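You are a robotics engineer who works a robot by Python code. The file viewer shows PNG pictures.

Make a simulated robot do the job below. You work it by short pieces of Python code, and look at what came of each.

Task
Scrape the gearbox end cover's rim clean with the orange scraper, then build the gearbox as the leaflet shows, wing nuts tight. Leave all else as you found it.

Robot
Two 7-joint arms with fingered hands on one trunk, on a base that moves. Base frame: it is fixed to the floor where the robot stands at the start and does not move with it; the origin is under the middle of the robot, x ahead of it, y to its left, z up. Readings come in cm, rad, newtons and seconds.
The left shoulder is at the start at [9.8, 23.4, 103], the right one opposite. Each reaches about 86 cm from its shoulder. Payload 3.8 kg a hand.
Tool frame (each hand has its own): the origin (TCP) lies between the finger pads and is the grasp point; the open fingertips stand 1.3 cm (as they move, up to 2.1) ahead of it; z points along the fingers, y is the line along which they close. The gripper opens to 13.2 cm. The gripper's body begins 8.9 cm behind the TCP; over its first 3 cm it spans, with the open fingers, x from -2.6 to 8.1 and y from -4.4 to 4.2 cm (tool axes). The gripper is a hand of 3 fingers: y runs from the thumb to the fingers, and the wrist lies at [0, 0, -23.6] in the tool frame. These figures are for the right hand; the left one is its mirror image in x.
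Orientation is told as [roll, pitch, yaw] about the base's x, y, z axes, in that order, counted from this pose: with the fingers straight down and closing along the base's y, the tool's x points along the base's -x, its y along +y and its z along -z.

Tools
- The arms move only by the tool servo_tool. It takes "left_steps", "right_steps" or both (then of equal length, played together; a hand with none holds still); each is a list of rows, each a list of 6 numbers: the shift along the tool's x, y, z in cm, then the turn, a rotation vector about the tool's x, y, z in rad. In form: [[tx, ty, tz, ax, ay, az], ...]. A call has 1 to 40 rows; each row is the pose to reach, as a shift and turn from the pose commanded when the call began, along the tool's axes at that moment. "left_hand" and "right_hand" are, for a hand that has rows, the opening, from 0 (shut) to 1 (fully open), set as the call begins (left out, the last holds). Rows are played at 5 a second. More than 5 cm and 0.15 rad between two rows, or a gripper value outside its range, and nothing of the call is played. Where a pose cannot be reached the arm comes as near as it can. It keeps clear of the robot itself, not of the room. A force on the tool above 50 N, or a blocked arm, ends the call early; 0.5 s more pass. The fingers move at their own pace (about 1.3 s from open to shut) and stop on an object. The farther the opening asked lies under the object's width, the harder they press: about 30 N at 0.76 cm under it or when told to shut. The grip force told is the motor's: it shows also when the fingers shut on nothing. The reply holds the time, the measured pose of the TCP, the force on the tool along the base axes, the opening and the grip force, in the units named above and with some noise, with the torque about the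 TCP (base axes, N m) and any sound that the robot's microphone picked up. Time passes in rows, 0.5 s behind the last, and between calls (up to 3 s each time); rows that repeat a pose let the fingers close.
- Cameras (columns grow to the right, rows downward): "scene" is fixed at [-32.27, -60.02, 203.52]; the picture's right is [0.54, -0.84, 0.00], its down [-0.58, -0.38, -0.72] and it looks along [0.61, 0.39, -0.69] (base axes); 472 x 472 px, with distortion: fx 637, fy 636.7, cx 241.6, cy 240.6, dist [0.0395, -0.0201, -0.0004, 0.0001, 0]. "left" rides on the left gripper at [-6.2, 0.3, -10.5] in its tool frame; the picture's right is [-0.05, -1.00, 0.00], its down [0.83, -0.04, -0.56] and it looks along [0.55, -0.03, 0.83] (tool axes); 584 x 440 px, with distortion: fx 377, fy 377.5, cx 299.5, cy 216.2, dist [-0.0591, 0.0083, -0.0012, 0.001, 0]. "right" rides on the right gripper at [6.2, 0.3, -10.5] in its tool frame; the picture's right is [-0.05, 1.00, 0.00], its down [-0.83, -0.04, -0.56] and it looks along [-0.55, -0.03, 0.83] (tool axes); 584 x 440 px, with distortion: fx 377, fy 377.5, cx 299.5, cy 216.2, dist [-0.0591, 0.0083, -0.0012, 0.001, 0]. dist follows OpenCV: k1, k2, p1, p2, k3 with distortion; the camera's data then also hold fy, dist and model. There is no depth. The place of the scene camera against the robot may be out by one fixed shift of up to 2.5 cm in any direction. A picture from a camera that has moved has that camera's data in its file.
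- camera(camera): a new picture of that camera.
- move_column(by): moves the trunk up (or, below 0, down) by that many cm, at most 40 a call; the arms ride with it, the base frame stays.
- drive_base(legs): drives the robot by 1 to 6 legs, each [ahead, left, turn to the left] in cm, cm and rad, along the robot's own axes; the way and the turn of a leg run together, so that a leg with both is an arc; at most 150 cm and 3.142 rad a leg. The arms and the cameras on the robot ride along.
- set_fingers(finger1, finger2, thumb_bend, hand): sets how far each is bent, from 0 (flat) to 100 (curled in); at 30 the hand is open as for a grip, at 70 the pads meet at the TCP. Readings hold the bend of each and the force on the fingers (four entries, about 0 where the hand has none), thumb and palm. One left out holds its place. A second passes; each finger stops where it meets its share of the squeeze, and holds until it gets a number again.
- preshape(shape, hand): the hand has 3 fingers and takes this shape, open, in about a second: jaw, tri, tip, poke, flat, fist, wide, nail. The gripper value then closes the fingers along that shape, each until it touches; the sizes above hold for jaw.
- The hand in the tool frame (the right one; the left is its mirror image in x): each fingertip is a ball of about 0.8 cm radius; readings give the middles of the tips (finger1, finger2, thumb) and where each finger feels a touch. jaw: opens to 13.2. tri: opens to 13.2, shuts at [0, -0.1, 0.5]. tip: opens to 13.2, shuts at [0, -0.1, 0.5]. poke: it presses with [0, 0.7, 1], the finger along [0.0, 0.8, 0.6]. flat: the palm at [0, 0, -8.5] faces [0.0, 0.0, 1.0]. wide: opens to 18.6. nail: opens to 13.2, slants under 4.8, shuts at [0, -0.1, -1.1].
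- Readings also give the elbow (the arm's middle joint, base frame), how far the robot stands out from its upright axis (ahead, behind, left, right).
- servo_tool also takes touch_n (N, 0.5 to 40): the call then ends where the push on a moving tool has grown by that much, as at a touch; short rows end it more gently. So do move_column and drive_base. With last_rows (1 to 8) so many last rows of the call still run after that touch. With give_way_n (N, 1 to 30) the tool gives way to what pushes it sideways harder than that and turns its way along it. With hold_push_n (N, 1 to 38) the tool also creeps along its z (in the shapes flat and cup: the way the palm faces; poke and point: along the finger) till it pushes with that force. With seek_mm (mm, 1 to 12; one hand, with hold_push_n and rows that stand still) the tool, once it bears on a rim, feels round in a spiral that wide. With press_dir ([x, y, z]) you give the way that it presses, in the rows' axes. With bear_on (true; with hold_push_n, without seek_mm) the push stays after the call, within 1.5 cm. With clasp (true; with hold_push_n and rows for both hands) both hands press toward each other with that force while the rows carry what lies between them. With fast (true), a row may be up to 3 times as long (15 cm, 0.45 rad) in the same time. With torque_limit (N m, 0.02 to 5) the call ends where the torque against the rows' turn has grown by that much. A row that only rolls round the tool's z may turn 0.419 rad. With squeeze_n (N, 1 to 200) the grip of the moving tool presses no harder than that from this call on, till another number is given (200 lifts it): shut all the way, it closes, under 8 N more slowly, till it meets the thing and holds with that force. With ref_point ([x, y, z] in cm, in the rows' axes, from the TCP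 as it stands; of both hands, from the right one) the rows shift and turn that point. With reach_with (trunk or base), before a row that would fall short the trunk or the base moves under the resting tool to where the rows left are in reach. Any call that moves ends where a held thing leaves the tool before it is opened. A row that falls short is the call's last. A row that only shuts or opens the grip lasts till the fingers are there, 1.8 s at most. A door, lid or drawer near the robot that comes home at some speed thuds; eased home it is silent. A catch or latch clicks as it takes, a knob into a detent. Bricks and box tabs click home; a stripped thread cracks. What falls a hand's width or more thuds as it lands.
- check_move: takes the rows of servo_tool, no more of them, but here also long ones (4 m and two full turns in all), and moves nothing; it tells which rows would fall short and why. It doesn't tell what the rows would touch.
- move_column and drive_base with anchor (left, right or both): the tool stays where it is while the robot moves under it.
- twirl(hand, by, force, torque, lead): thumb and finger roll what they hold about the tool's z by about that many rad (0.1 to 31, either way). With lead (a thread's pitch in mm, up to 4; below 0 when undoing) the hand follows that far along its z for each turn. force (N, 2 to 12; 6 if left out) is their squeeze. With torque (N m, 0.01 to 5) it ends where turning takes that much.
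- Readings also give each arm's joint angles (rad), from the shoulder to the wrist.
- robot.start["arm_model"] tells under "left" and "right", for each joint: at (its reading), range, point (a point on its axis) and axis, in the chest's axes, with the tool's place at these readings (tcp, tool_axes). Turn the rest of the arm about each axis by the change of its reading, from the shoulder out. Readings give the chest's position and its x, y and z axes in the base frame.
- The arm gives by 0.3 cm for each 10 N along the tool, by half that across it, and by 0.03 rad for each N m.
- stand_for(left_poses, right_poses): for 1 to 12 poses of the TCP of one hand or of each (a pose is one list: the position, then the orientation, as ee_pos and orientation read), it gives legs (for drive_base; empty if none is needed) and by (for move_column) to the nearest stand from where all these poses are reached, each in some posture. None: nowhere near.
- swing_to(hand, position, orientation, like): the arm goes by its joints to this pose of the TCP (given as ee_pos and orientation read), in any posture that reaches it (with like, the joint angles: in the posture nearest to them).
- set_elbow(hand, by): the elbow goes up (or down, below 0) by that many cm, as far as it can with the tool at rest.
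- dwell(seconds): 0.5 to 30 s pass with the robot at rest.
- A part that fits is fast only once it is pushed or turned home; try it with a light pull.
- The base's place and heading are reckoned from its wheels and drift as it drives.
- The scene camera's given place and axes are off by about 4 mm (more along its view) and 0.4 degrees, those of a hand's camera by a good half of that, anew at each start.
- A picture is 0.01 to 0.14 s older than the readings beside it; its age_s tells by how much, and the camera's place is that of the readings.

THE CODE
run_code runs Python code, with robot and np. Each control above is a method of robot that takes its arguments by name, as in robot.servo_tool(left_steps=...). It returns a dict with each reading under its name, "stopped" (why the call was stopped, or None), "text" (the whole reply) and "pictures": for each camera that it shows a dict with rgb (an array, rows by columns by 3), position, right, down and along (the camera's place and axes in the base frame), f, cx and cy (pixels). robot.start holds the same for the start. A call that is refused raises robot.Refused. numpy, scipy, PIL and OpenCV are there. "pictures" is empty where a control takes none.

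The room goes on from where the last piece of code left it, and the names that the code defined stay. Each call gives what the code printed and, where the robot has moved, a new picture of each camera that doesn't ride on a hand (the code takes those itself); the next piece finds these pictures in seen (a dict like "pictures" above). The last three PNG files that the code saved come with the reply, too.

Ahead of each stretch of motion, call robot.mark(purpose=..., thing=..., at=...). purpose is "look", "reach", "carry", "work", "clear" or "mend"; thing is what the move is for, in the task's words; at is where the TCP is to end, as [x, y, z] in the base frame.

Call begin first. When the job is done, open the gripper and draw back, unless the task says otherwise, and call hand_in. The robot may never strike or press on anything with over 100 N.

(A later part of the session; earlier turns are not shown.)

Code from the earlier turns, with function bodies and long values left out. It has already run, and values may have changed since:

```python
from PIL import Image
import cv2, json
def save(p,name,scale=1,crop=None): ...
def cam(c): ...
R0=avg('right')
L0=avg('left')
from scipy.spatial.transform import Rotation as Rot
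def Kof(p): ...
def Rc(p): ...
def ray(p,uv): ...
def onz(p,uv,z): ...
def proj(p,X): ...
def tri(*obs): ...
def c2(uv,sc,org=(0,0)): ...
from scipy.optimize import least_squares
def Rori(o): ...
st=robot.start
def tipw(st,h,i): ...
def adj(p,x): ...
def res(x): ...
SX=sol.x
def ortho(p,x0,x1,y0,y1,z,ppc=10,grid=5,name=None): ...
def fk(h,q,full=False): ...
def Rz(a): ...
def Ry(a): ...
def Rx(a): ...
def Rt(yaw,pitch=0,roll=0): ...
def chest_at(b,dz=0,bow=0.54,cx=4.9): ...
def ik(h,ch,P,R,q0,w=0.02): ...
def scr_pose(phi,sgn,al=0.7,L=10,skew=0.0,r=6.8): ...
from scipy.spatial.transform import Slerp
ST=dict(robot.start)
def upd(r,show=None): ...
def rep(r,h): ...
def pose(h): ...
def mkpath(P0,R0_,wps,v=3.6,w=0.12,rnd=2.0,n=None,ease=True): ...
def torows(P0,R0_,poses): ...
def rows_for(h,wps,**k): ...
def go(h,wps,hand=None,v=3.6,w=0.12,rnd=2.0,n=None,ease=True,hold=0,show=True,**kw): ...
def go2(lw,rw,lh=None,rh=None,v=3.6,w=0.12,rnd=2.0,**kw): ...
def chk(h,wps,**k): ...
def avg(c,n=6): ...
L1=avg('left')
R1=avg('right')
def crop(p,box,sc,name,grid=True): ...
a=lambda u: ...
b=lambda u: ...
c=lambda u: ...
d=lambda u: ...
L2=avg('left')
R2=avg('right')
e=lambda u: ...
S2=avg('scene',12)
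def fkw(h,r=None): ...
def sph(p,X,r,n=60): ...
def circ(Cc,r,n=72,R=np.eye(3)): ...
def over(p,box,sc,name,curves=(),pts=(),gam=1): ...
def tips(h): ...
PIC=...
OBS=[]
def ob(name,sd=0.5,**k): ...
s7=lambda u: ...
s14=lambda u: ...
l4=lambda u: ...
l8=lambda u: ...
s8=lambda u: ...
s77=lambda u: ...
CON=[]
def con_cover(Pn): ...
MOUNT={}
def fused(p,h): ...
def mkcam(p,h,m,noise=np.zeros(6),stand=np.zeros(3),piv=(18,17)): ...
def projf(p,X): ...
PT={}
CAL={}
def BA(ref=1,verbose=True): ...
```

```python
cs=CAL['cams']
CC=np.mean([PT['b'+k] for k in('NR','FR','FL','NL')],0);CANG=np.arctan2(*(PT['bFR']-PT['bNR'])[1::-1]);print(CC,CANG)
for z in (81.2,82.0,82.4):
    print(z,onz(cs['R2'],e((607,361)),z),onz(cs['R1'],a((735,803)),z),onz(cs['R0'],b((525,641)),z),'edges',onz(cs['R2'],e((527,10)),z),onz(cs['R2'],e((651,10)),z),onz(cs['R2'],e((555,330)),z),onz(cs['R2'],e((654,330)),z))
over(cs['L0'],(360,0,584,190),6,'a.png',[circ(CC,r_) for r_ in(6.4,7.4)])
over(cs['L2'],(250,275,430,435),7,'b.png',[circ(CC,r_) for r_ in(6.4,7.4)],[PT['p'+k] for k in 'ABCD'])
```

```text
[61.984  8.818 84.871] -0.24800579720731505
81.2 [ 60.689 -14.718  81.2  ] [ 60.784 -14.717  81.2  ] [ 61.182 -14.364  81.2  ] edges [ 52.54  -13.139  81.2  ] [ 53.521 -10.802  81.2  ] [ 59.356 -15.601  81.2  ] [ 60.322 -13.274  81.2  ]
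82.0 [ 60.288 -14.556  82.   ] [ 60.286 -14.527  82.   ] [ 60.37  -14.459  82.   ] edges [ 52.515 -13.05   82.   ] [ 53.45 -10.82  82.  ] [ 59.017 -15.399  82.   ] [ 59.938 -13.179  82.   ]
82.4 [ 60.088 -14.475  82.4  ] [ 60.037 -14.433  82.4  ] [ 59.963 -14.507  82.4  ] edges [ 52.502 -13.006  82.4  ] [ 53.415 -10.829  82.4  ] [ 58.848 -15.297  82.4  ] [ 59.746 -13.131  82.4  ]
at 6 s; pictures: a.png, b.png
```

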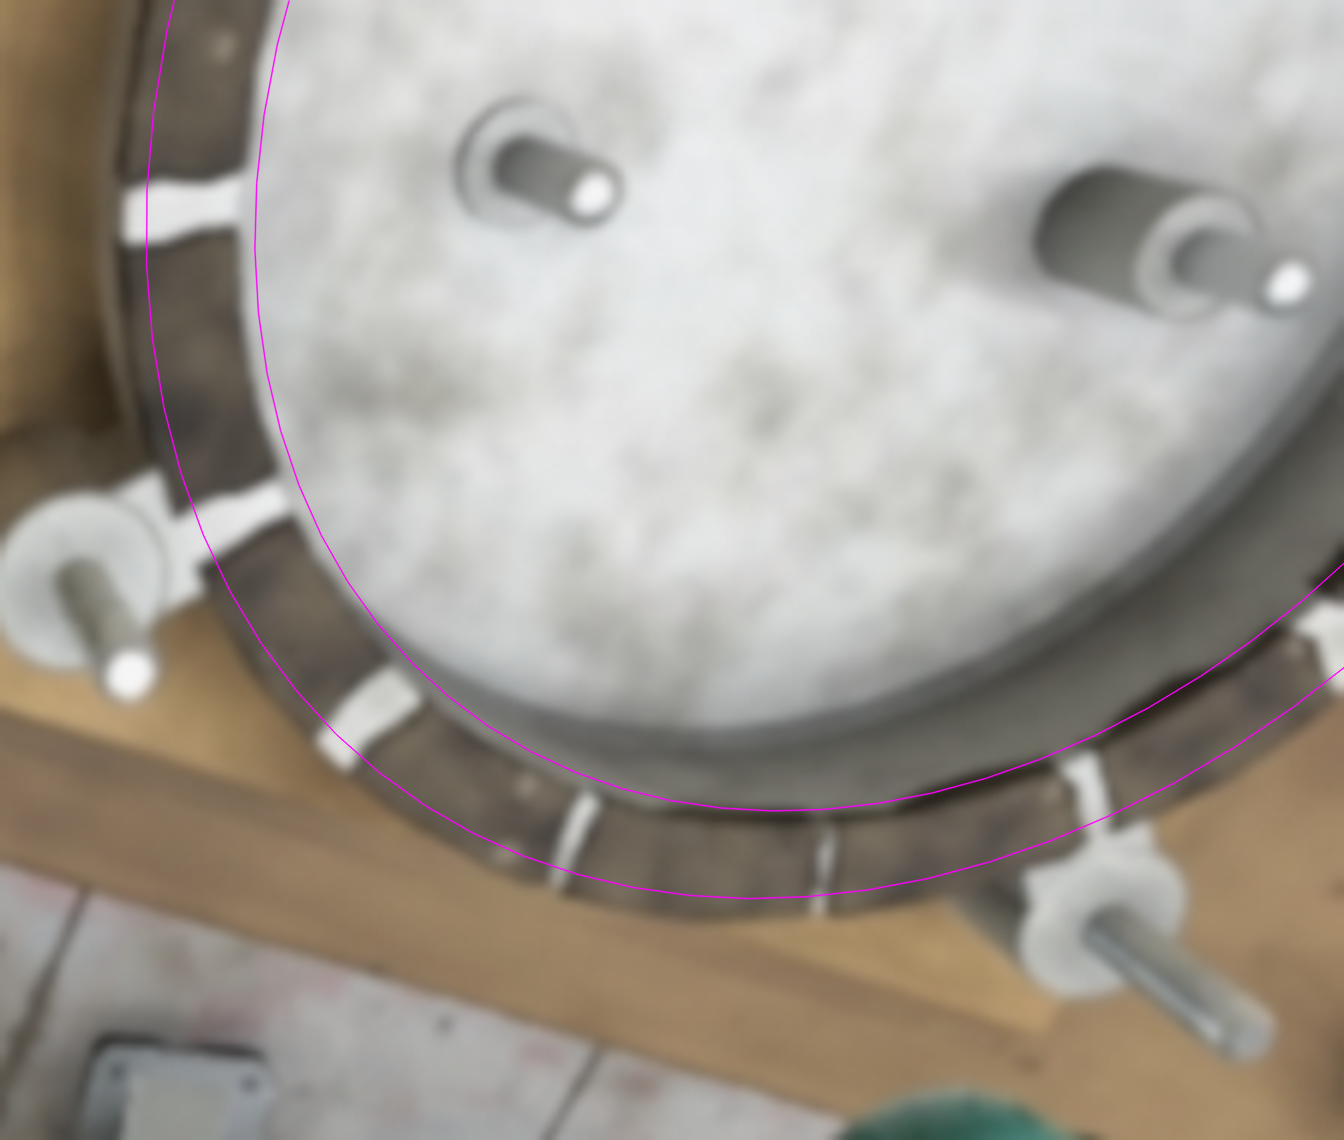

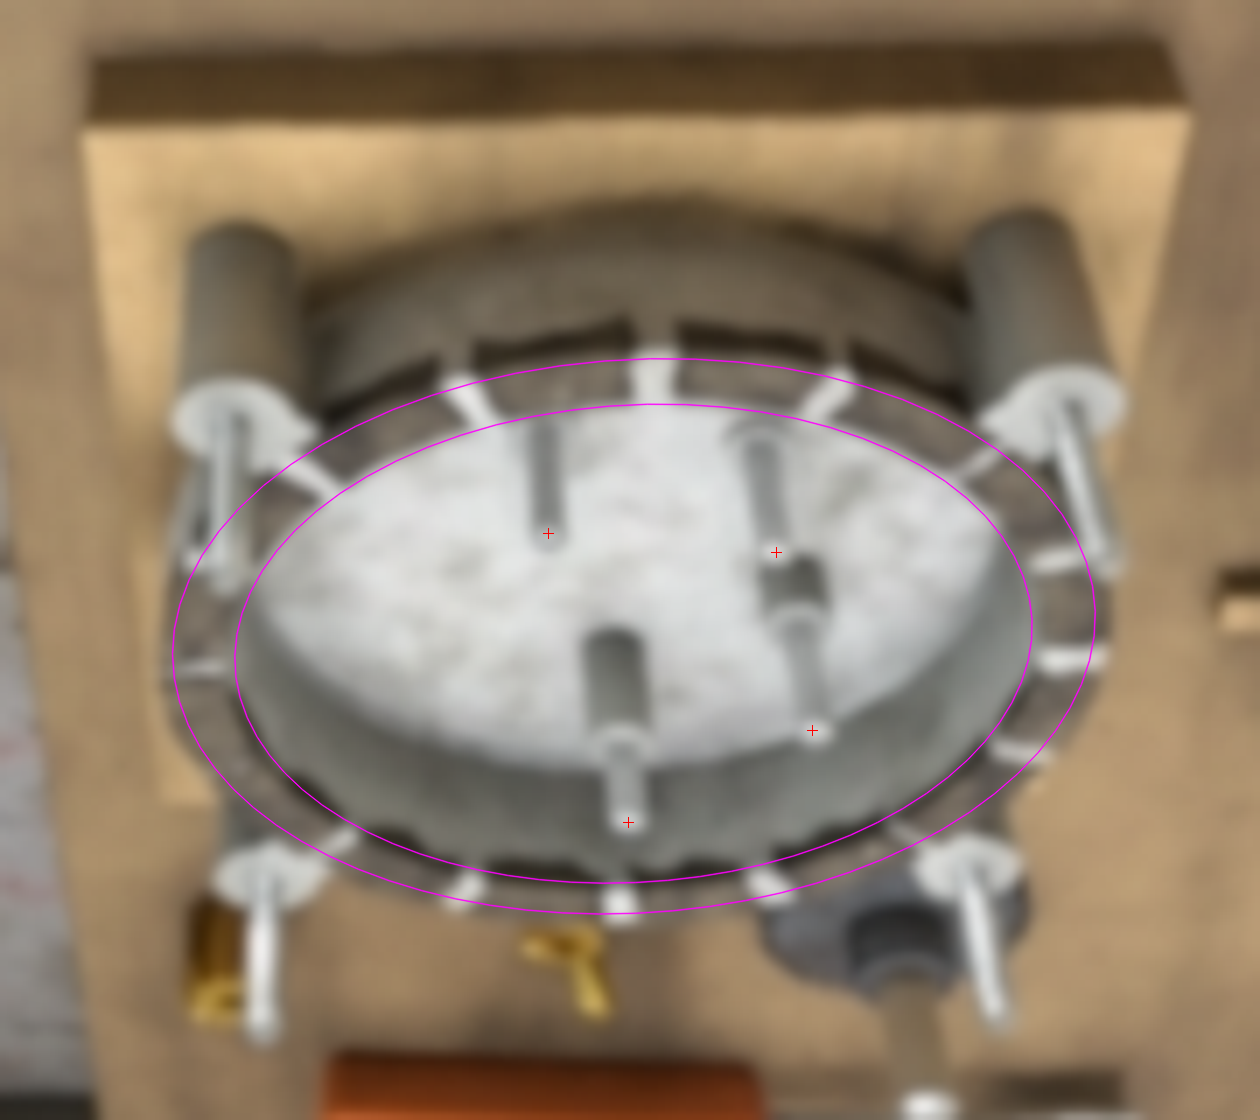

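```python
def pose(h):
    P=np.array(ST[h+'_ee_pos'],float);R=Rori(ST[h+'_orientation']);P2,R2_=fkw(h)
    if np.linalg.norm(P-P2)<0.4: return (P+P2)/2,Rot.from_matrix([R,R2_]).mean().as_matrix()
    return P,R
def grip(h,val,n=1,show=True,**kw):
    return upd(robot.servo_tool(**{h+'_steps':[[0]*6]*n,h+'_hand':val},**kw),h if show else None)
def shot(h,n=4):
    p=avg(h,n);return mkcam(p,h,CAL[h])
SG=np.array([58.25,-13.8,81.75]);syaw=-0.347
robot.mark(purpose='reach',thing='orange scraper',at=SG.tolist())
r=go('right',[(SG,Rt(syaw))],v=2.5)
r=grip('right',0.0)
R3=shot('right');save(R3,'r.png',2)
```

```text
t 7.6 stopped: None
  right P [58.28, -13.79, 81.79] o [0.009, 0.002, -0.345] F [0.2, 0.3, 0.7] T [0.01, 0.03, 0.01] open 4.37 grip 0.0 ff [0.0, 0.0, 0.0, 0.0, 0.1, 0.1] 
    tips [[1.2, 2.95, 0.48], [-1.16, 2.91, 0.54], [-0.09, -3.07, 0.44]] q [1.815, 1.354, -1.115, 2.08, 1.665, -1.578, -0.295] el [38.11, -35.62, 104.44]
  | right joints allow a turn about the tool's z of: [3.316, -2.618]
t 9.3 stopped: None
  right P [58.28, -13.78, 81.78] o [0.011, 0.0, -0.345] F [-1.1, -0.4, -0.1] T [-0.01, -0.01, 0.0] open 2.07 grip 30.0 ff [14.2, 14.0, 0.1, 0.1, 28.2, 0.0] 
    tips [[1.22, 1.65, 0.5], [-1.21, 1.8, 0.51], [0.01, -1.83, 0.26]] q [1.815, 1.356, -1.115, 2.08, 1.665, -1.578, -0.295] el [38.37, -35.85, 104.74]
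  | right joints allow a turn about the tool's z of: [3.316, -2.618]
at 9 s; pictures: scene, r.png
```

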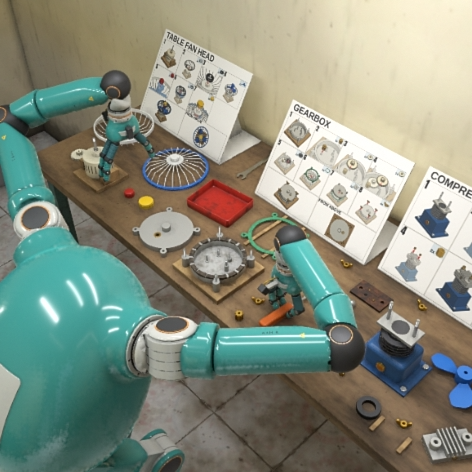

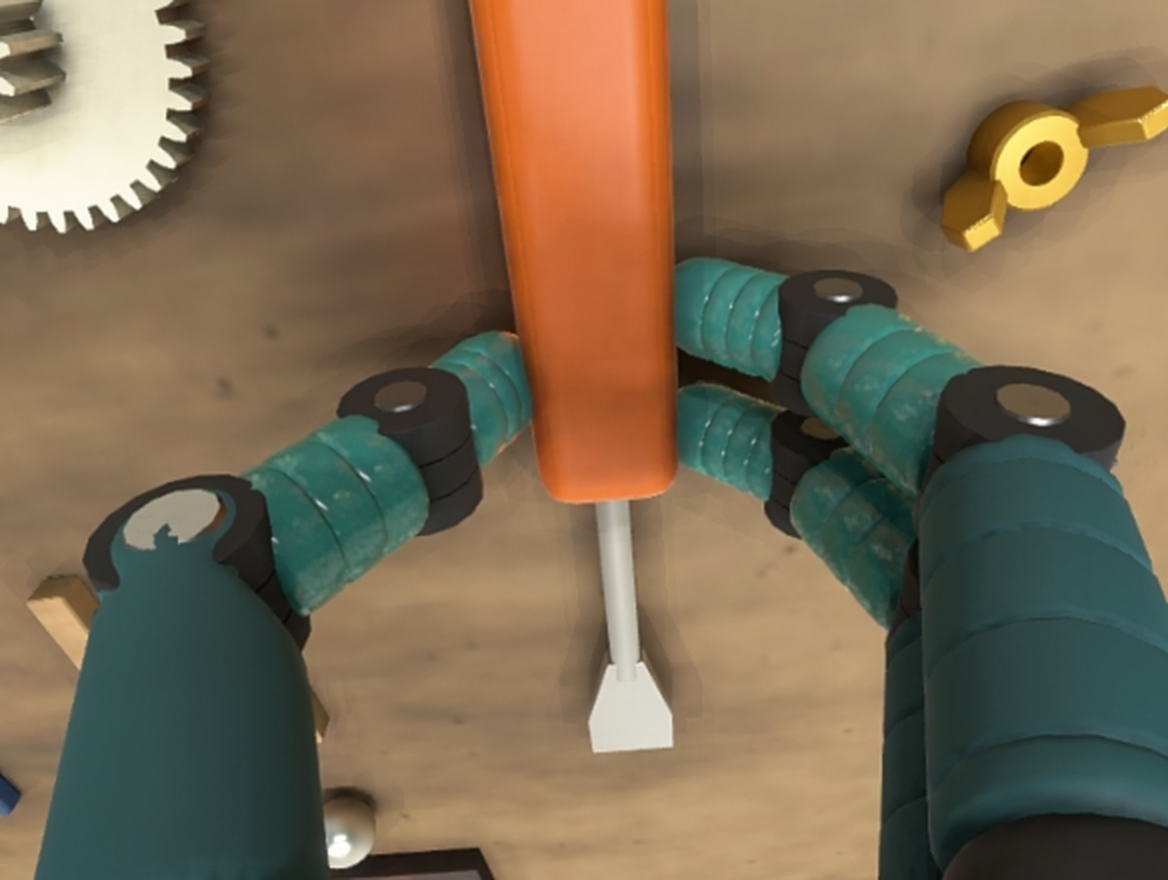

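```python
P,R=R3['toolc'];tl=onz(R3,e((593,752)),81.245);tr=onz(R3,e((673,747)),81.245)
print(tl,tr,R.T@(tl-P),R.T@(tr-P));TIP=R.T@((tl+tr)/2-P);ed=R.T@(tr-tl);TIPW=np.linalg.norm(ed)
# scraper frame in the tool: columns like the tool's own (x back along handle, y along edge, z down)
ey=ed/TIPW;ez=R.T@np.array([0,0,-1.]);ez-=ey*(ey@ez);ez/=np.linalg.norm(ez);RS=np.stack([np.cross(ey,ez),ey,ez],1);print(TIP,Rot.from_matrix(RS).as_rotvec())
SCR_HOME=(P.copy(),R.copy());PIC['R3']=(avg('right',4),'right',1)
AL=0.70
def scr(phi,sgn,dz=0,r=7.0,skew=0.12,al=None):
    T=CC+[r*np.cos(phi),r*np.sin(phi),dz];R=Rt(phi+sgn*(np.pi/2-skew),al or AL)@RS.T
    return T-R@TIP,R
ph0=np.pi+CANG+0.2
Pe,Re=scr(ph0,-1,1.0);Pm,Rm=scr(ph0,-1,5.5)
wps=[(P+[0,0,6],R),((P+Pm)/2+[-1,0,6.5],Slerp([0,1],Rot.from_matrix([R,Re]))(0.5).as_matrix()),(Pm,Rm),(Pe,Re)]
pp=mkpath(P,R,wps);print(len(pp),Pe)
for p_,r_ in pp: print(p_.round(1),(p_+r_@TIP).round(1),(p_+r_@[8,0,1.7]).round(1))
chk('right',wps);
```

```text
[ 68.22  -17.941  81.245] [ 68.817 -16.041  81.245] [-10.765  -0.619   0.465] [-10.684   1.371   0.482]
[-10.725   0.376   0.474] [ 0.009 -0.002 -0.041]
22 [55.505  1.279 93.158]
[ 58.3 -13.7  83.1] [ 68.5 -17.   82.6] [ 50.8 -11.   81.4]
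[ 58.3 -13.7  85.7] [ 68.5 -16.9  85.2] [ 50.8 -11.   84. ]
[ 58.2 -13.3  88. ] [ 68.5 -16.1  87.4] [ 50.5 -10.9  86.4]
[ 57.9 -12.5  89.1] [ 68.5 -14.2  88.2] [ 50.  -11.   87.8]
[ 57.6 -11.6  90.1] [ 68.3 -12.2  88.8] [ 49.5 -11.   89. ]
[ 57.3 -10.7  91.1] [ 67.9 -10.2  89.4] [ 49.2 -11.1  90.3]
[57.1 -9.9 92.1] [67.5 -8.3 90. ] [ 49.  -11.1  91.6]
[56.8 -9.  93.1] [66.9 -6.4 90.5] [ 48.9 -11.1  92.9]
[56.5 -8.1 94. ] [66.2 -4.5 91. ] [ 48.9 -11.1  94.3]
[56.2 -7.3 95. ] [65.3 -2.8 91.5] [ 49.  -11.   95.6]
[56.  -6.4 95.9] [64.4 -1.1 91.9] [ 49.2 -10.8  96.9]
[55.9 -5.5 96.3] [63.5  0.5 91.9] [ 49.6 -10.6  97.7]
[55.8 -4.7 96.5] [62.6  2.  91.6] [ 50.2 -10.4  98.3]
[55.8 -3.8 96.7] [61.6  3.4 91.3] [ 50.9 -10.   98.8]
[55.7 -2.9 96.8] [60.6  4.7 91.1] [51.6 -9.6 99.3]
[55.7 -2.1 97. ] [59.5  5.9 90.9] [52.4 -9.  99.8]
[55.6 -1.2 97.2] [58.4  6.9 90.7] [ 53.2  -8.4 100.3]
[55.6 -0.3 97.3] [57.2  7.8 90.5] [ 54.1  -7.6 100.8]
[55.5  0.5 97.5] [56.   8.6 90.4] [ 54.9  -6.8 101.1]
[55.5  1.1 96.6] [55.   9.  89.3] [ 55.7  -6.1 100.5]
[55.5  1.3 94.5] [55.   9.1 87.2] [55.7 -5.9 98.3]
[55.5  1.3 93.2] [55.   9.2 85.9] [55.7 -5.9 97. ]
every row is in reach
right fingertips at the last pose, as now bent (base frame): [[53.8, 0.0, 93.5], [53.7, 1.8, 91.9], [57.3, 1.2, 92.9]]
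at 9 s; pictures: scene
```

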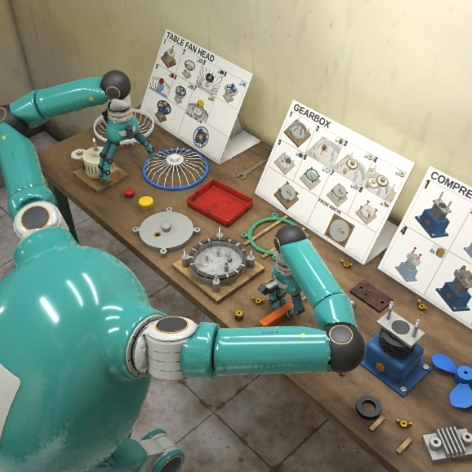

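```python
robot.mark(purpose='carry',thing='orange scraper',at=Pe.tolist())
r=go('right',wps)
R4=shot('right');P,R=R4['toolc'];print(P+R@TIP)
edge=lambda P,R:[P+R@(TIP+s*RS[:,1]) for s in(-1,1)]
over(R4,(0,0,584,440),2,'r.png',[circ(CC,6.5),circ(CC,7.6),np.array(edge(P,R))],[PT[k] for k in('pA','pB','pC','pD','sNR','sNL','bNR','bNL')])
L3=shot('left');crop(L3,(230,270,450,440),5,'l.png')
```

```text
t 14.2 stopped: None
  right P [55.38, 1.43, 92.94] o [-0.031, 0.706, 1.582] F [0.5, -0.1, -0.5] T [0.02, 0.0, -0.03] open 2.07 grip 30.4 ff [14.1, 13.8, 0.0, 0.0, 27.8, 0.0] 
    tips [[1.22, 1.65, 0.5], [-1.21, 1.8, 0.51], [0.01, -1.83, 0.26]] q [2.641, 0.579, -1.669, 1.901, 1.963, -1.909, -1.662] el [49.89, -11.28, 120.28]
  | right joints allow a turn about the tool's z of: [4.712, -1.396]
[54.952  9.203 85.649]
at 14 s; pictures: scene, r.png, l.png
```

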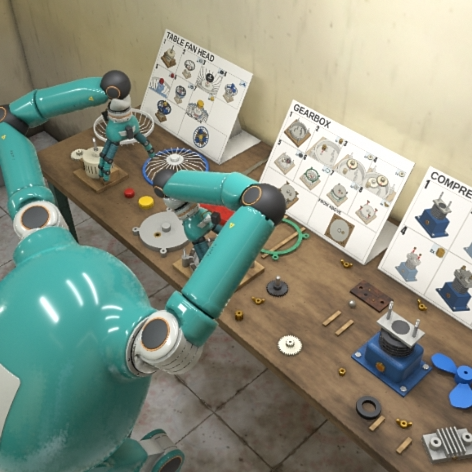

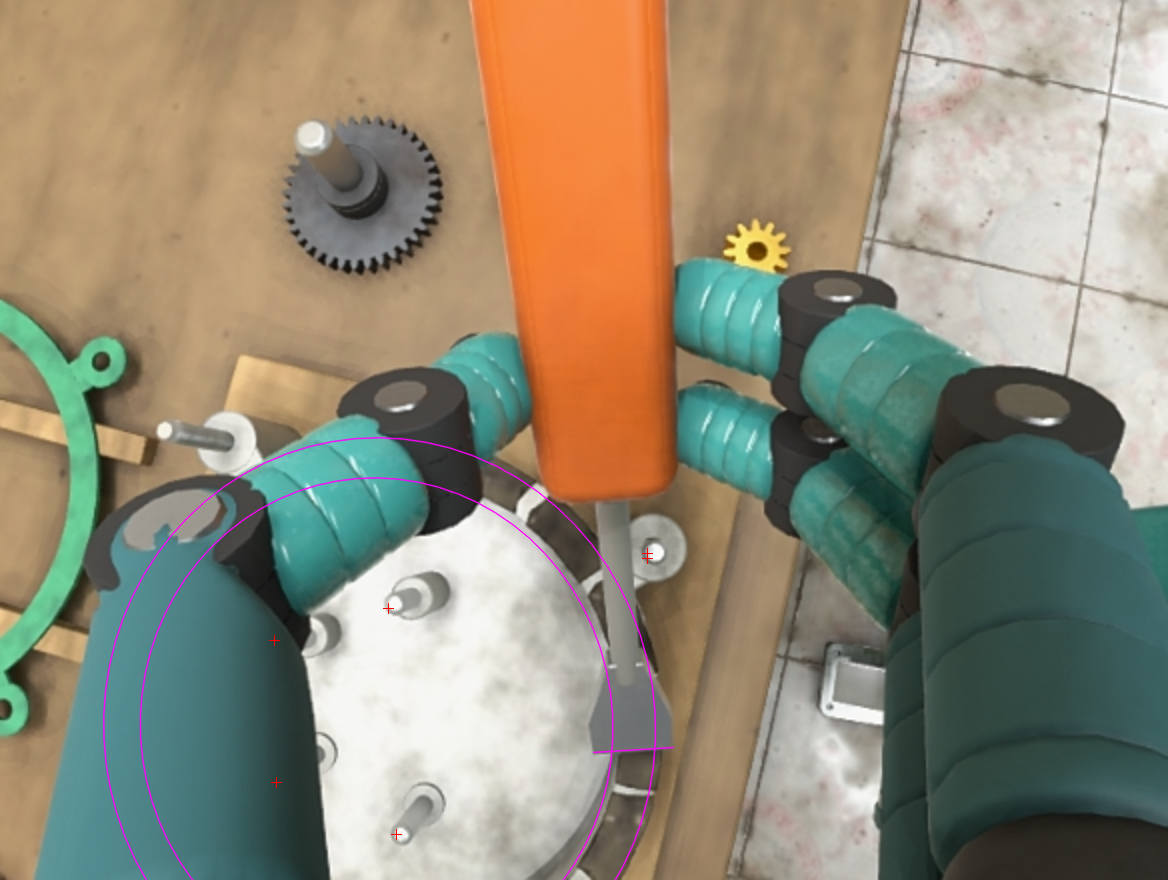

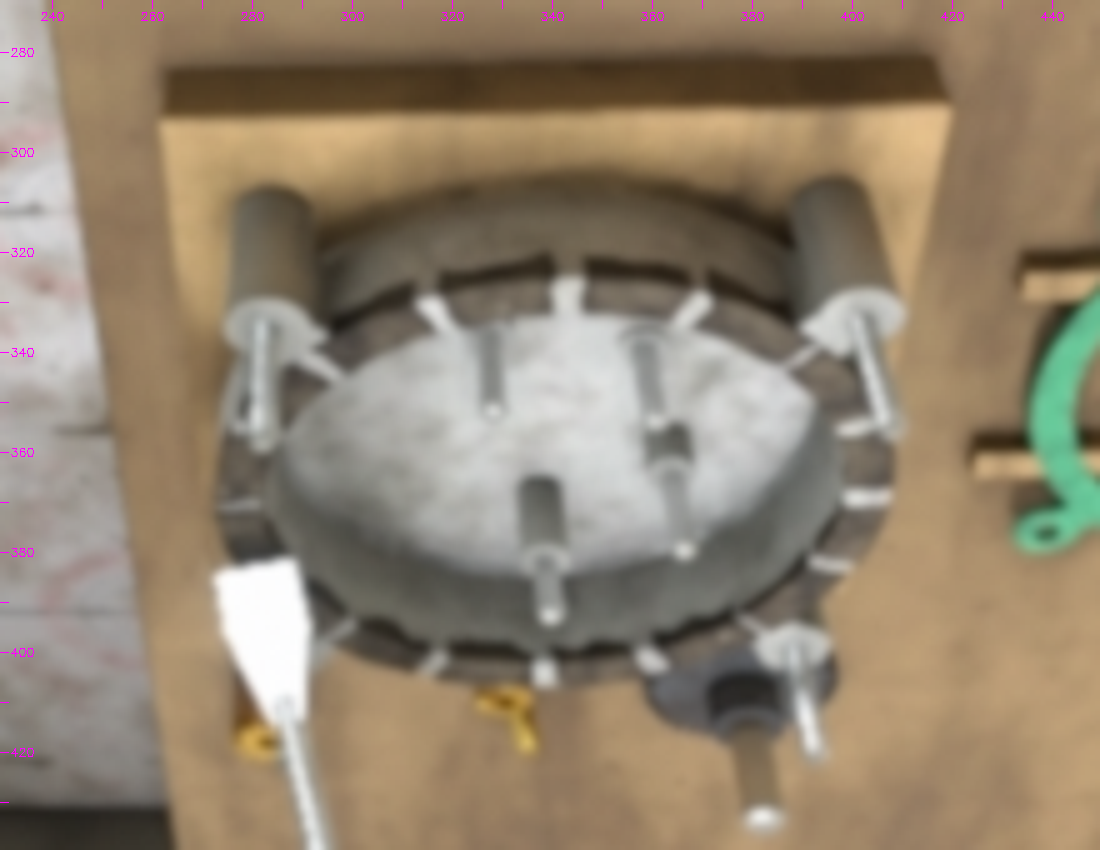

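```python
PIC['R4']=(avg('right',4),'right',1)
ob('shaft',R4=e((313,137)));ob('pinion',R4=e((758,251)));ob('gNR',R4=e((101,361)));ob('bFR',R4=e((229,441)));ob('sFR',0.8,R4=e((166,431)));ob('sNR',R4=e((654,552)));ob('bNR',R4=e((656,548)))
ob('pD',R4=e((395,604)));ob('pD0',R4=e((411,598)));ob('pA',R4=e((401,835)));ob('pA0',R4=e((424,803)));ob('brdFR',R4=e((238,357)));ob('t4',R4=e((345,106)))
ob('W1',R3=e((1041,162)));ob('t2',R3=e((270,331)));ob('t3',R3=e((224,385)))
OBS[:]=[o for o in OBS if not(o[0]=='R4' and o[1]=='t4')]
BA()
CC=np.mean([PT['b'+k] for k in('NR','FR','FL','NL')],0);CANG=np.arctan2(*(PT['bFR']-PT['bNR'])[1::-1]);print(CC,CANG,PT['t1'],PT['tipL'])
R3=CAL['cams']['R3'];P,R=R3['toolc'];zt=PT['tipL'][2];tl=onz(R3,e((593,752)),zt);tr=onz(R3,e((673,747)),zt);TIP=R.T@((tl+tr)/2-P);print(TIP)
Pe,Re=scr(ph0,-1,-0.5)
robot.mark(purpose='work',thing="gearbox end cover's rim",at=Pe.tolist())
r=go('right',[(Pe,Re)],v=0.25,ease=False,touch_n=2.0)
P,R=pose('right');print(P+R@TIP)
```

```text
L [-0.173  0.013  0.02  -0.001 -0.004 -0.001] R [ 0.012  0.018 -0.118  0.    -0.002 -0.001] S [-1.416 -0.112 -0.1    0.002  0.005 -0.009] stands [ 0.124  0.016 -0.006] rms 0.4716687761361075
 off L1 bFL [ 0.084 -1.517]
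max noise [0.022 0.021 0.056 0.001 0.001 0.   ]
[61.949  8.731 84.809] -0.24766080399599757 [58.248 -1.938 79.973] [ 67.902 -18.568  81.178]
[-10.867   0.252   0.564]
t 15.6 stopped: None
  right P [55.65, 1.22, 91.83] o [-0.023, 0.694, 1.595] F [-0.6, 0.4, 0.0] T [0.1, 0.02, 0.01] open 2.09 grip 29.8 ff [13.4, 15.0, 0.1, 0.1, 28.8, 0.0] 
    tips [[1.22, 1.65, 0.5], [-1.21, 1.8, 0.51], [0.01, -1.83, 0.26]] q [2.63, 0.583, -1.688, 1.916, 1.948, -1.878, -1.665] el [50.2, -11.67, 119.69]
  | right joints allow a turn about the tool's z of: [4.712, -1.396]
[55.084  9.205 84.41 ]
at 16 s; pictures: scene
```

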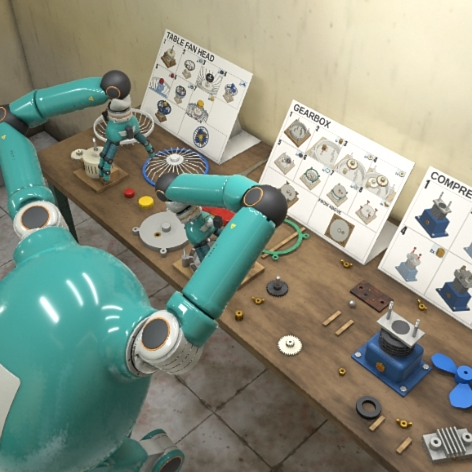

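```python
def look(h='right'):
    p=shot(h);P,R=p['toolc']
    return p,P,R
R5,P,R=look();over(R5,(200,200,420,440),5,'r.png',[circ(CC,6.5),circ(CC,7.6),np.array(edge(P,R))])
L3=shot('left');over(L3,(250,330,340,420),10,'l.png',[circ(CC,6.5),circ(CC,7.6),np.array(edge(P,R))])
print(r['text'])
```

```text
time: 15.6
left_ee_pos: [66.09, 39.99, 100.2]
left_orientation: [0.002, -0.004, 1.246]
left_contact_force: [0.1, -0.5, 0.1]
left_torque: [0.0, 0.0, -0.01]
left_opening: 13.21
left_finger_force: 0.0
left_shape: jaw
left_bend: [30.0, 30.0, 30.0]
left_finger forces: [0.0, 0.1, 0.1, 0.1, 0.0, 0.1]
left_fingertips: [[-1.14, 7.42, 0.51], [1.25, 7.38, 0.51], [-0.02, -7.59, 0.43]]
left_joint angles: [2.337, 1.751, -1.257, 1.988, -1.101, 1.878, 0.745]
left_elbow: [50.38, 63.12, 113.64]
right_ee_pos: [55.65, 1.22, 91.83]
right_orientation: [-0.023, 0.694, 1.595]
right_contact_force: [-0.6, 0.4, 0.0]
right_torque: [0.1, 0.02, 0.01]
right_opening: 2.09
right_finger_force: 29.8
right_shape: jaw
right_bend: [64.0, 64.0, 64.0]
right_finger forces: [13.4, 15.0, 0.1, 0.1, 28.8, 0.0]
right_fingertips: [[1.22, 1.65, 0.5], [-1.21, 1.8, 0.51], [0.01, -1.83, 0.26]]
right_touch: [[1.13, 1.24, 0.51], [-1.24, 1.29, 0.48], [0.06, -1.13, 0.3]]
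right_joint angles: [2.63, 0.583, -1.688, 1.916, 1.948, -1.878, -1.665]
right_elbow: [50.2, -11.67, 119.69]
right joints allow a turn about the tool's z of: [4.712, -1.396]
trunk travel left (down, up): [-32.5, 15.7]
robot x, y, heading: [18.19, 17.44, -0.23]
stands out: [50.0, 28.4, 59.1, 29.6]
chest position: [23.07, 16.31, 102.33]
chest axes: [[0.8345, -0.195, -0.5154], [0.2275, 0.9738, 0.0], [0.5019, -0.1172, 0.857]]
at 16 s; pictures: r.png, l.png
```

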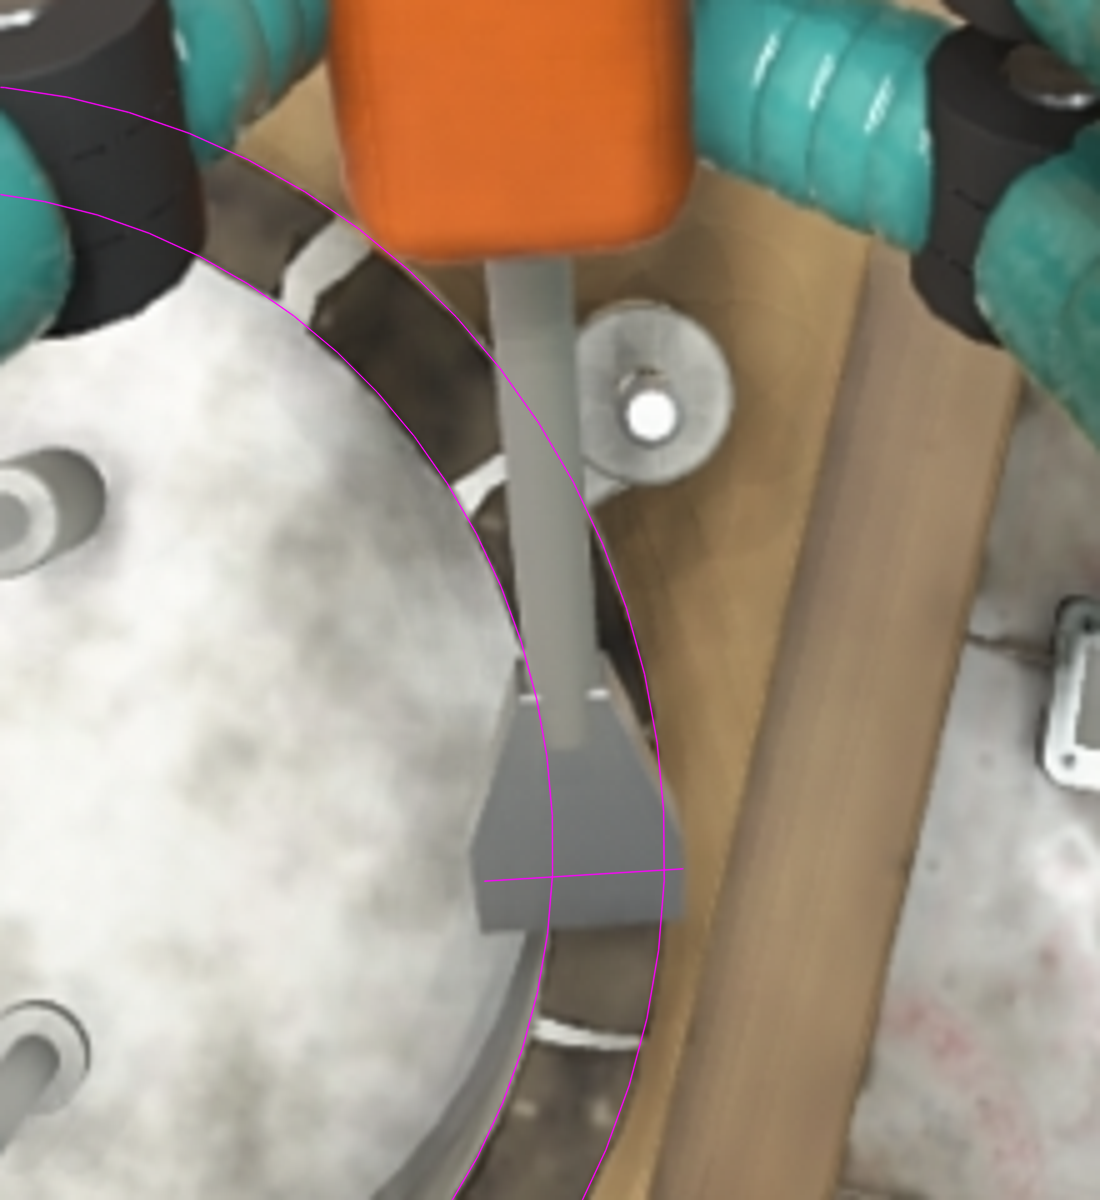

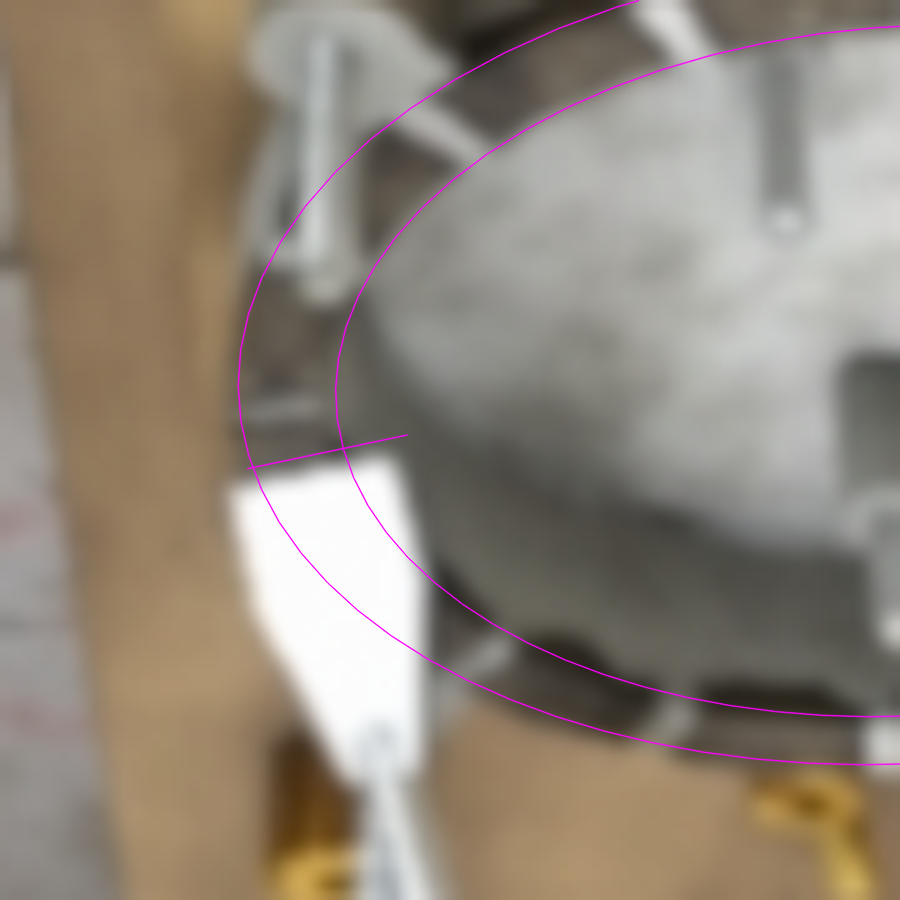

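```python
def arc(ph_a,ph_b,sgn,dz0,dz1,step=0.085,ramp=2,**k):
    n=int(np.ceil(abs(ph_b-ph_a)/step));return [scr(ph_a+(ph_b-ph_a)*(i+1)/n,sgn,dz0+(dz1-dz0)*min(1,(i+1)/ramp),**k) for i in range(n)]
def play(h,poses,hold=0,hand=None,show=True,**kw):
    P,R=pose(h);rows=torows(P,R,poses);rows+=[rows[-1]]*hold;a_={h+'_steps':rows}
    if hand is not None:a_[h+'_hand']=hand
    return upd(robot.servo_tool(**a_,**kw),h if show else None)
ph1=ph0-0.62
pp=arc(ph0,ph1,-1,-0.5,-1.0)
robot.mark(purpose='work',thing="gearbox end cover's rim",at=pp[-1][0].tolist())
r=play('right',pp,hold=2)
R5,P,R=look();over(R5,(200,200,420,440),5,'r.png',[np.array(edge(P,R))])
L3=shot('left');over(L3,(250,300,360,420),9,'l.png',[np.array(edge(P,R))])
```

```text
t 17.7 stopped: None
  right P [52.21, 6.23, 91.45] o [-0.03, 0.705, 0.966] F [-0.2, 0.1, 1.1] T [0.13, -0.06, -0.02] open 2.14 grip 30.1 ff [13.2, 16.0, 0.0, 0.1, 29.0, 0.0] 
    tips [[1.22, 1.65, 0.5], [-1.23, 1.69, 0.44], [0.01, -1.83, 0.26]] q [2.595, 0.456, -1.723, 1.641, 2.29, -1.888, -1.208] el [51.43, -8.17, 118.42]
  | right joints allow a turn about the tool's z of: [4.538, -1.745]
at 18 s; pictures: scene, r.png, l.png
```

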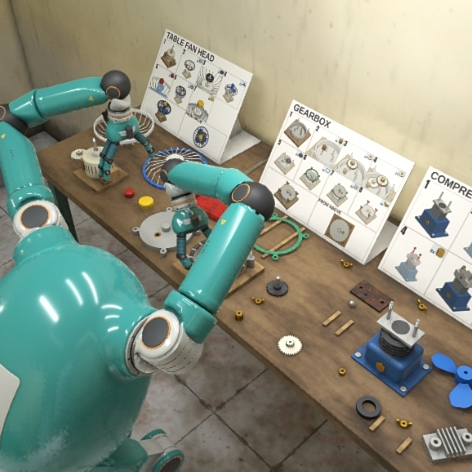

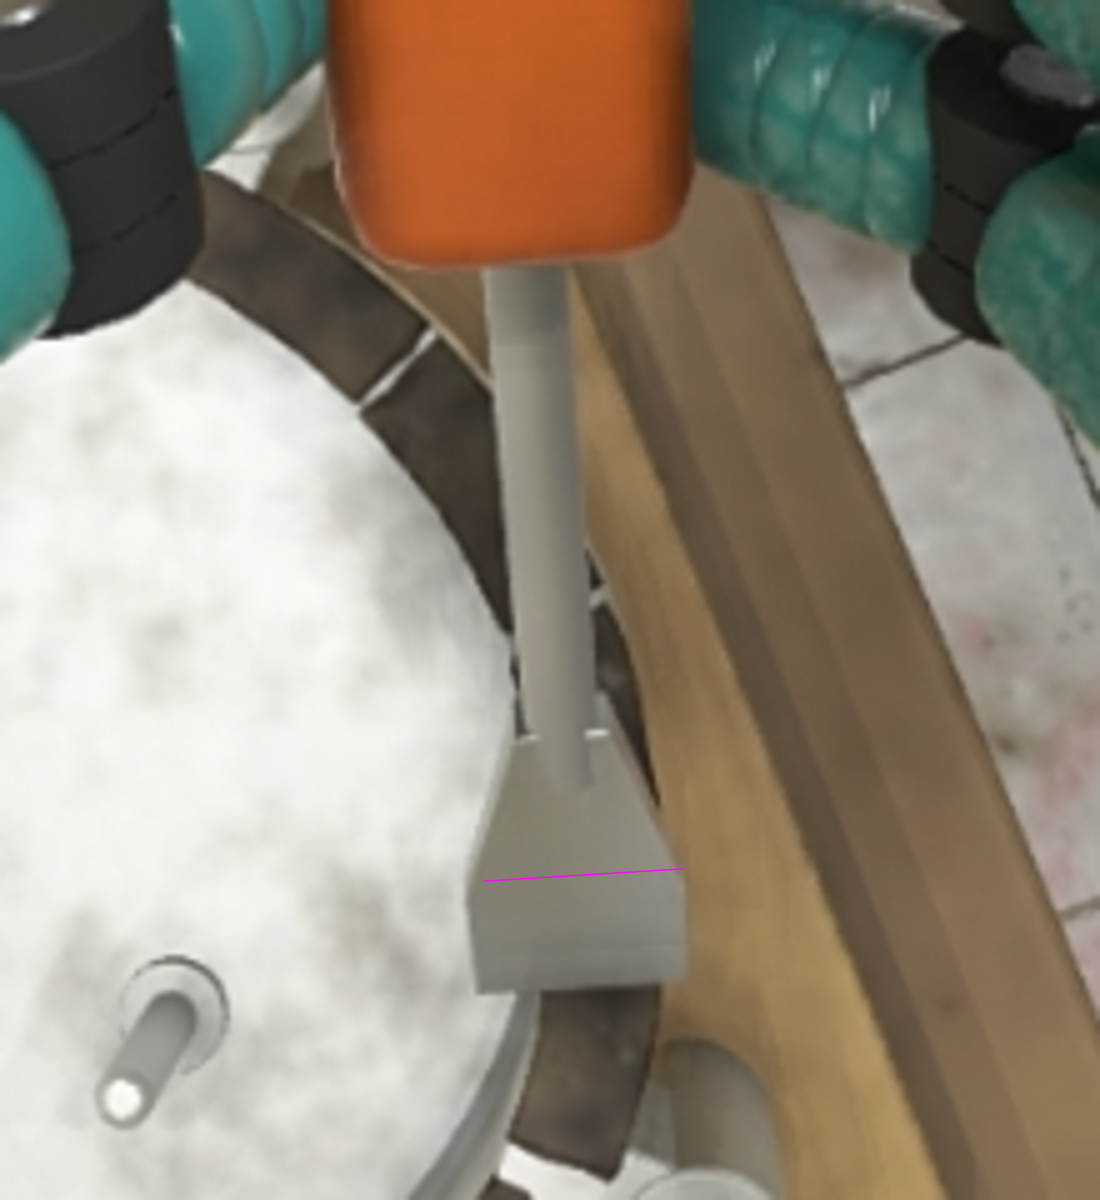

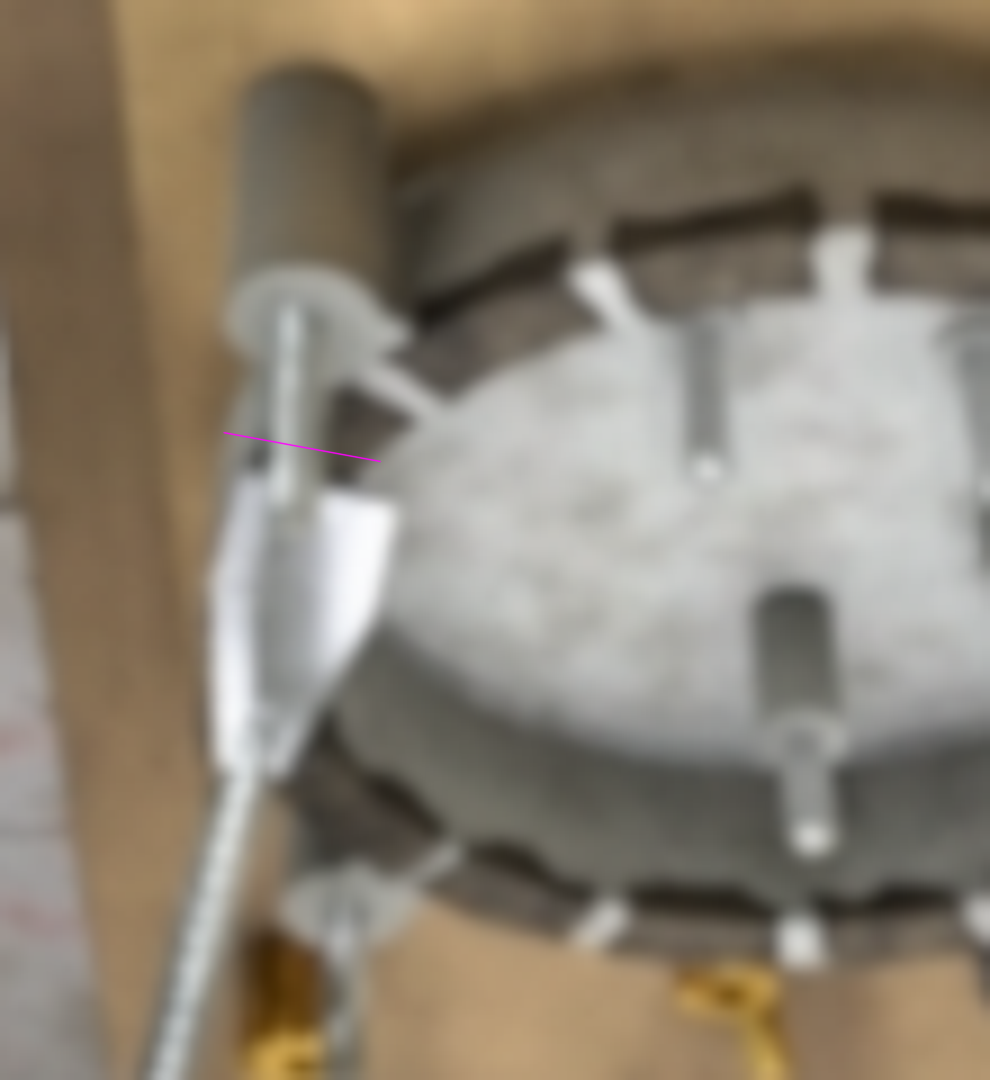

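```python
r=upd(robot.dwell(seconds=1.5),'right')
R6,P,R=look();over(R6,(200,200,420,440),5,'r.png',[np.array(edge(P,R))])
print(r['right_touch'],r['left_contact_force'],r['left_torque'])
```

```text
t 19.2 stopped: None
  right P [52.22, 6.21, 91.46] o [-0.029, 0.703, 0.969] F [-0.2, 0.2, 1.4] T [0.17, -0.08, 0.05] open 2.14 grip 29.4 ff [13.1, 15.9, 0.1, 0.0, 29.1, 0.0] 
    tips [[1.22, 1.65, 0.5], [-1.23, 1.69, 0.44], [0.01, -1.83, 0.26]] q [2.595, 0.457, -1.723, 1.642, 2.288, -1.888, -1.208] el [51.43, -8.17, 118.42]
[[1.07, 1.17, 0.42], [-1.09, 1.34, 0.4], [-0.03, -1.27, 0.34]] [0.1, -0.1, -0.5] [-0.01, -0.01, -0.02]
at 19 s; pictures: scene, r.png
```

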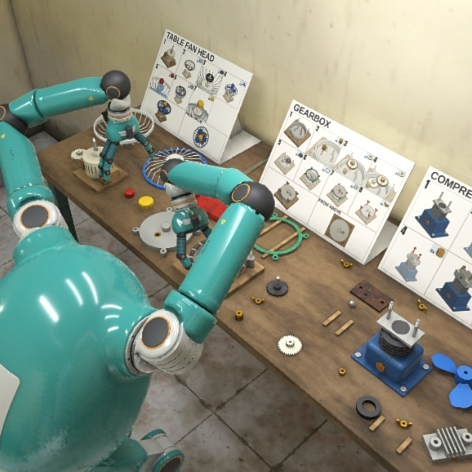

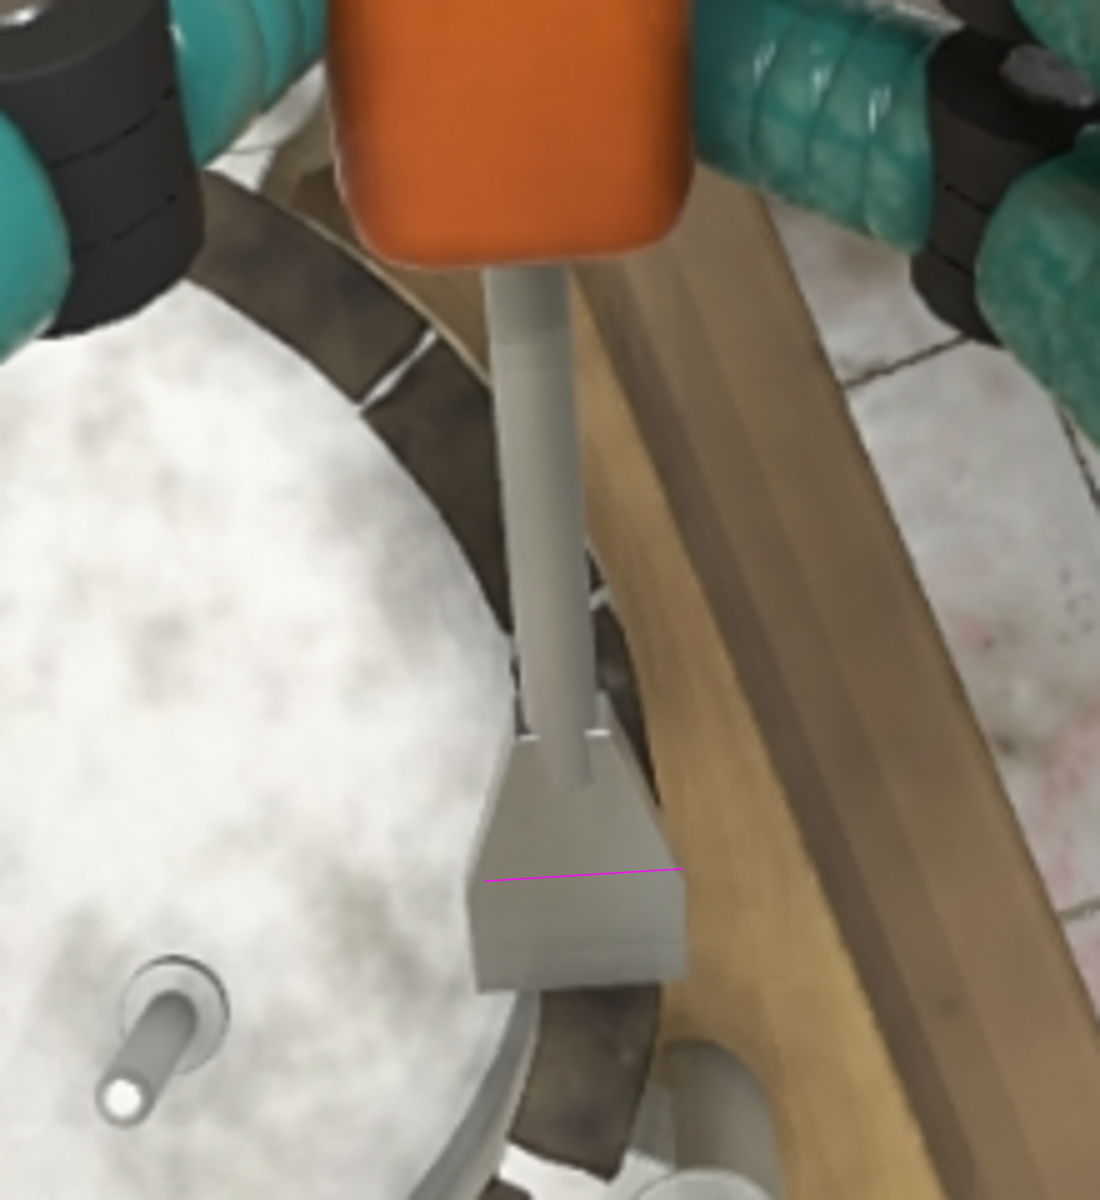

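```python
PIV=np.array([0,0,0.5])
def tipb(be): return PIV+Ry(-be)@(TIP-PIV)
print(tipb(0.1))
def meas(p,uvs):
    P,R=p['toolc'];X=[onz(p,uv,CC[2]+0.03) for uv in uvs];m=np.mean(X,0);t=R.T@(m-P)
    be=np.arctan2(TIP[2]-PIV[2],-TIP[0])-np.arctan2(t[2]-PIV[2],-t[0])
    print('tip tool',t,'len',np.linalg.norm(t-PIV),'beta',be,'r',[round(np.linalg.norm((x-CC)[:2]),2) for x in X],'phi',np.arctan2(*(m-CC)[1::-1]),'edge',R.T@(X[1]-X[0]));return be
f5=lambda u:c2(u,5,(200,200))
meas(R6,[f5((477,994)),f5((685,975))]);print(np.linalg.norm(TIP-PIV),ph1)
```

```text
[-10.819   0.252  -0.521]
tip tool [-10.895   0.188  -0.599] len 10.951433014892295 beta 0.10645671268262957 r [np.float64(5.93), np.float64(7.87)] phi 2.39075715112549 edge [0.134 1.993 0.054]
10.870312423930715 2.4735868563824783
at 19 s; pictures: none, as the robot has not moved
```

```python
def scr(phi,sgn,be=0,dz=0,r=6.95,skew=0.16,al=0.70):
    T=CC+[r*np.cos(phi),r*np.sin(phi),dz];R=Rt(phi+sgn*(np.pi/2-skew),al)@RS.T
    return T-R@tipb(be),R
def arc(pa,pb,sgn,be0,be1,al0=.7,al1=.7,step=0.085,ramp=2,**k):
    n=int(np.ceil(abs(pb-pa)/step));f=lambda i:min(1,(i+1)/ramp)
    return [scr(pa+(pb-pa)*(i+1)/n,sgn,be0+(be1-be0)*f(i),al=al0+(al1-al0)*f(i),**k) for i in range(n)]
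pp=arc(2.39,1.75,-1,0.106,0.20,0.70,0.74)
print(robot.check_move(right_steps=torows(*pose('right'),pp))['text'][:300])
robot.mark(purpose='work',thing="gearbox end cover's rim",at=pp[-1][0].tolist())
r=play('right',pp,hold=3)
R6,P,R=look();over(R6,(180,200,420,440),5,'r.png')
L3=shot('left');over(L3,(250,290,420,420),7,'l.png')
```

```text
every row is in reach
right fingertips at the last pose, as now bent (base frame): [[50.5, 14.0, 91.1], [52.2, 14.5, 89.6], [52.5, 11.0, 90.5]]
t 21.5 stopped: None
  right P [52.29, 12.77, 90.87] o [-0.031, 0.739, 0.286] F [-0.2, -0.9, 1.3] T [0.05, -0.15, 0.03] open 2.14 grip 29.5 ff [13.5, 15.9, 0.1, 0.0, 29.4, 0.0] 
    tips [[1.22, 1.65, 0.5], [-1.23, 1.69, 0.44], [0.01, -1.83, 0.26]] q [2.562, 0.401, -1.81, 1.374, 2.63, -1.789, -0.791] el [52.33, -6.7, 116.18]
  | right joints allow a turn about the tool's z of: [4.014, -2.443]
at 22 s; pictures: scene, r.png, l.png
```

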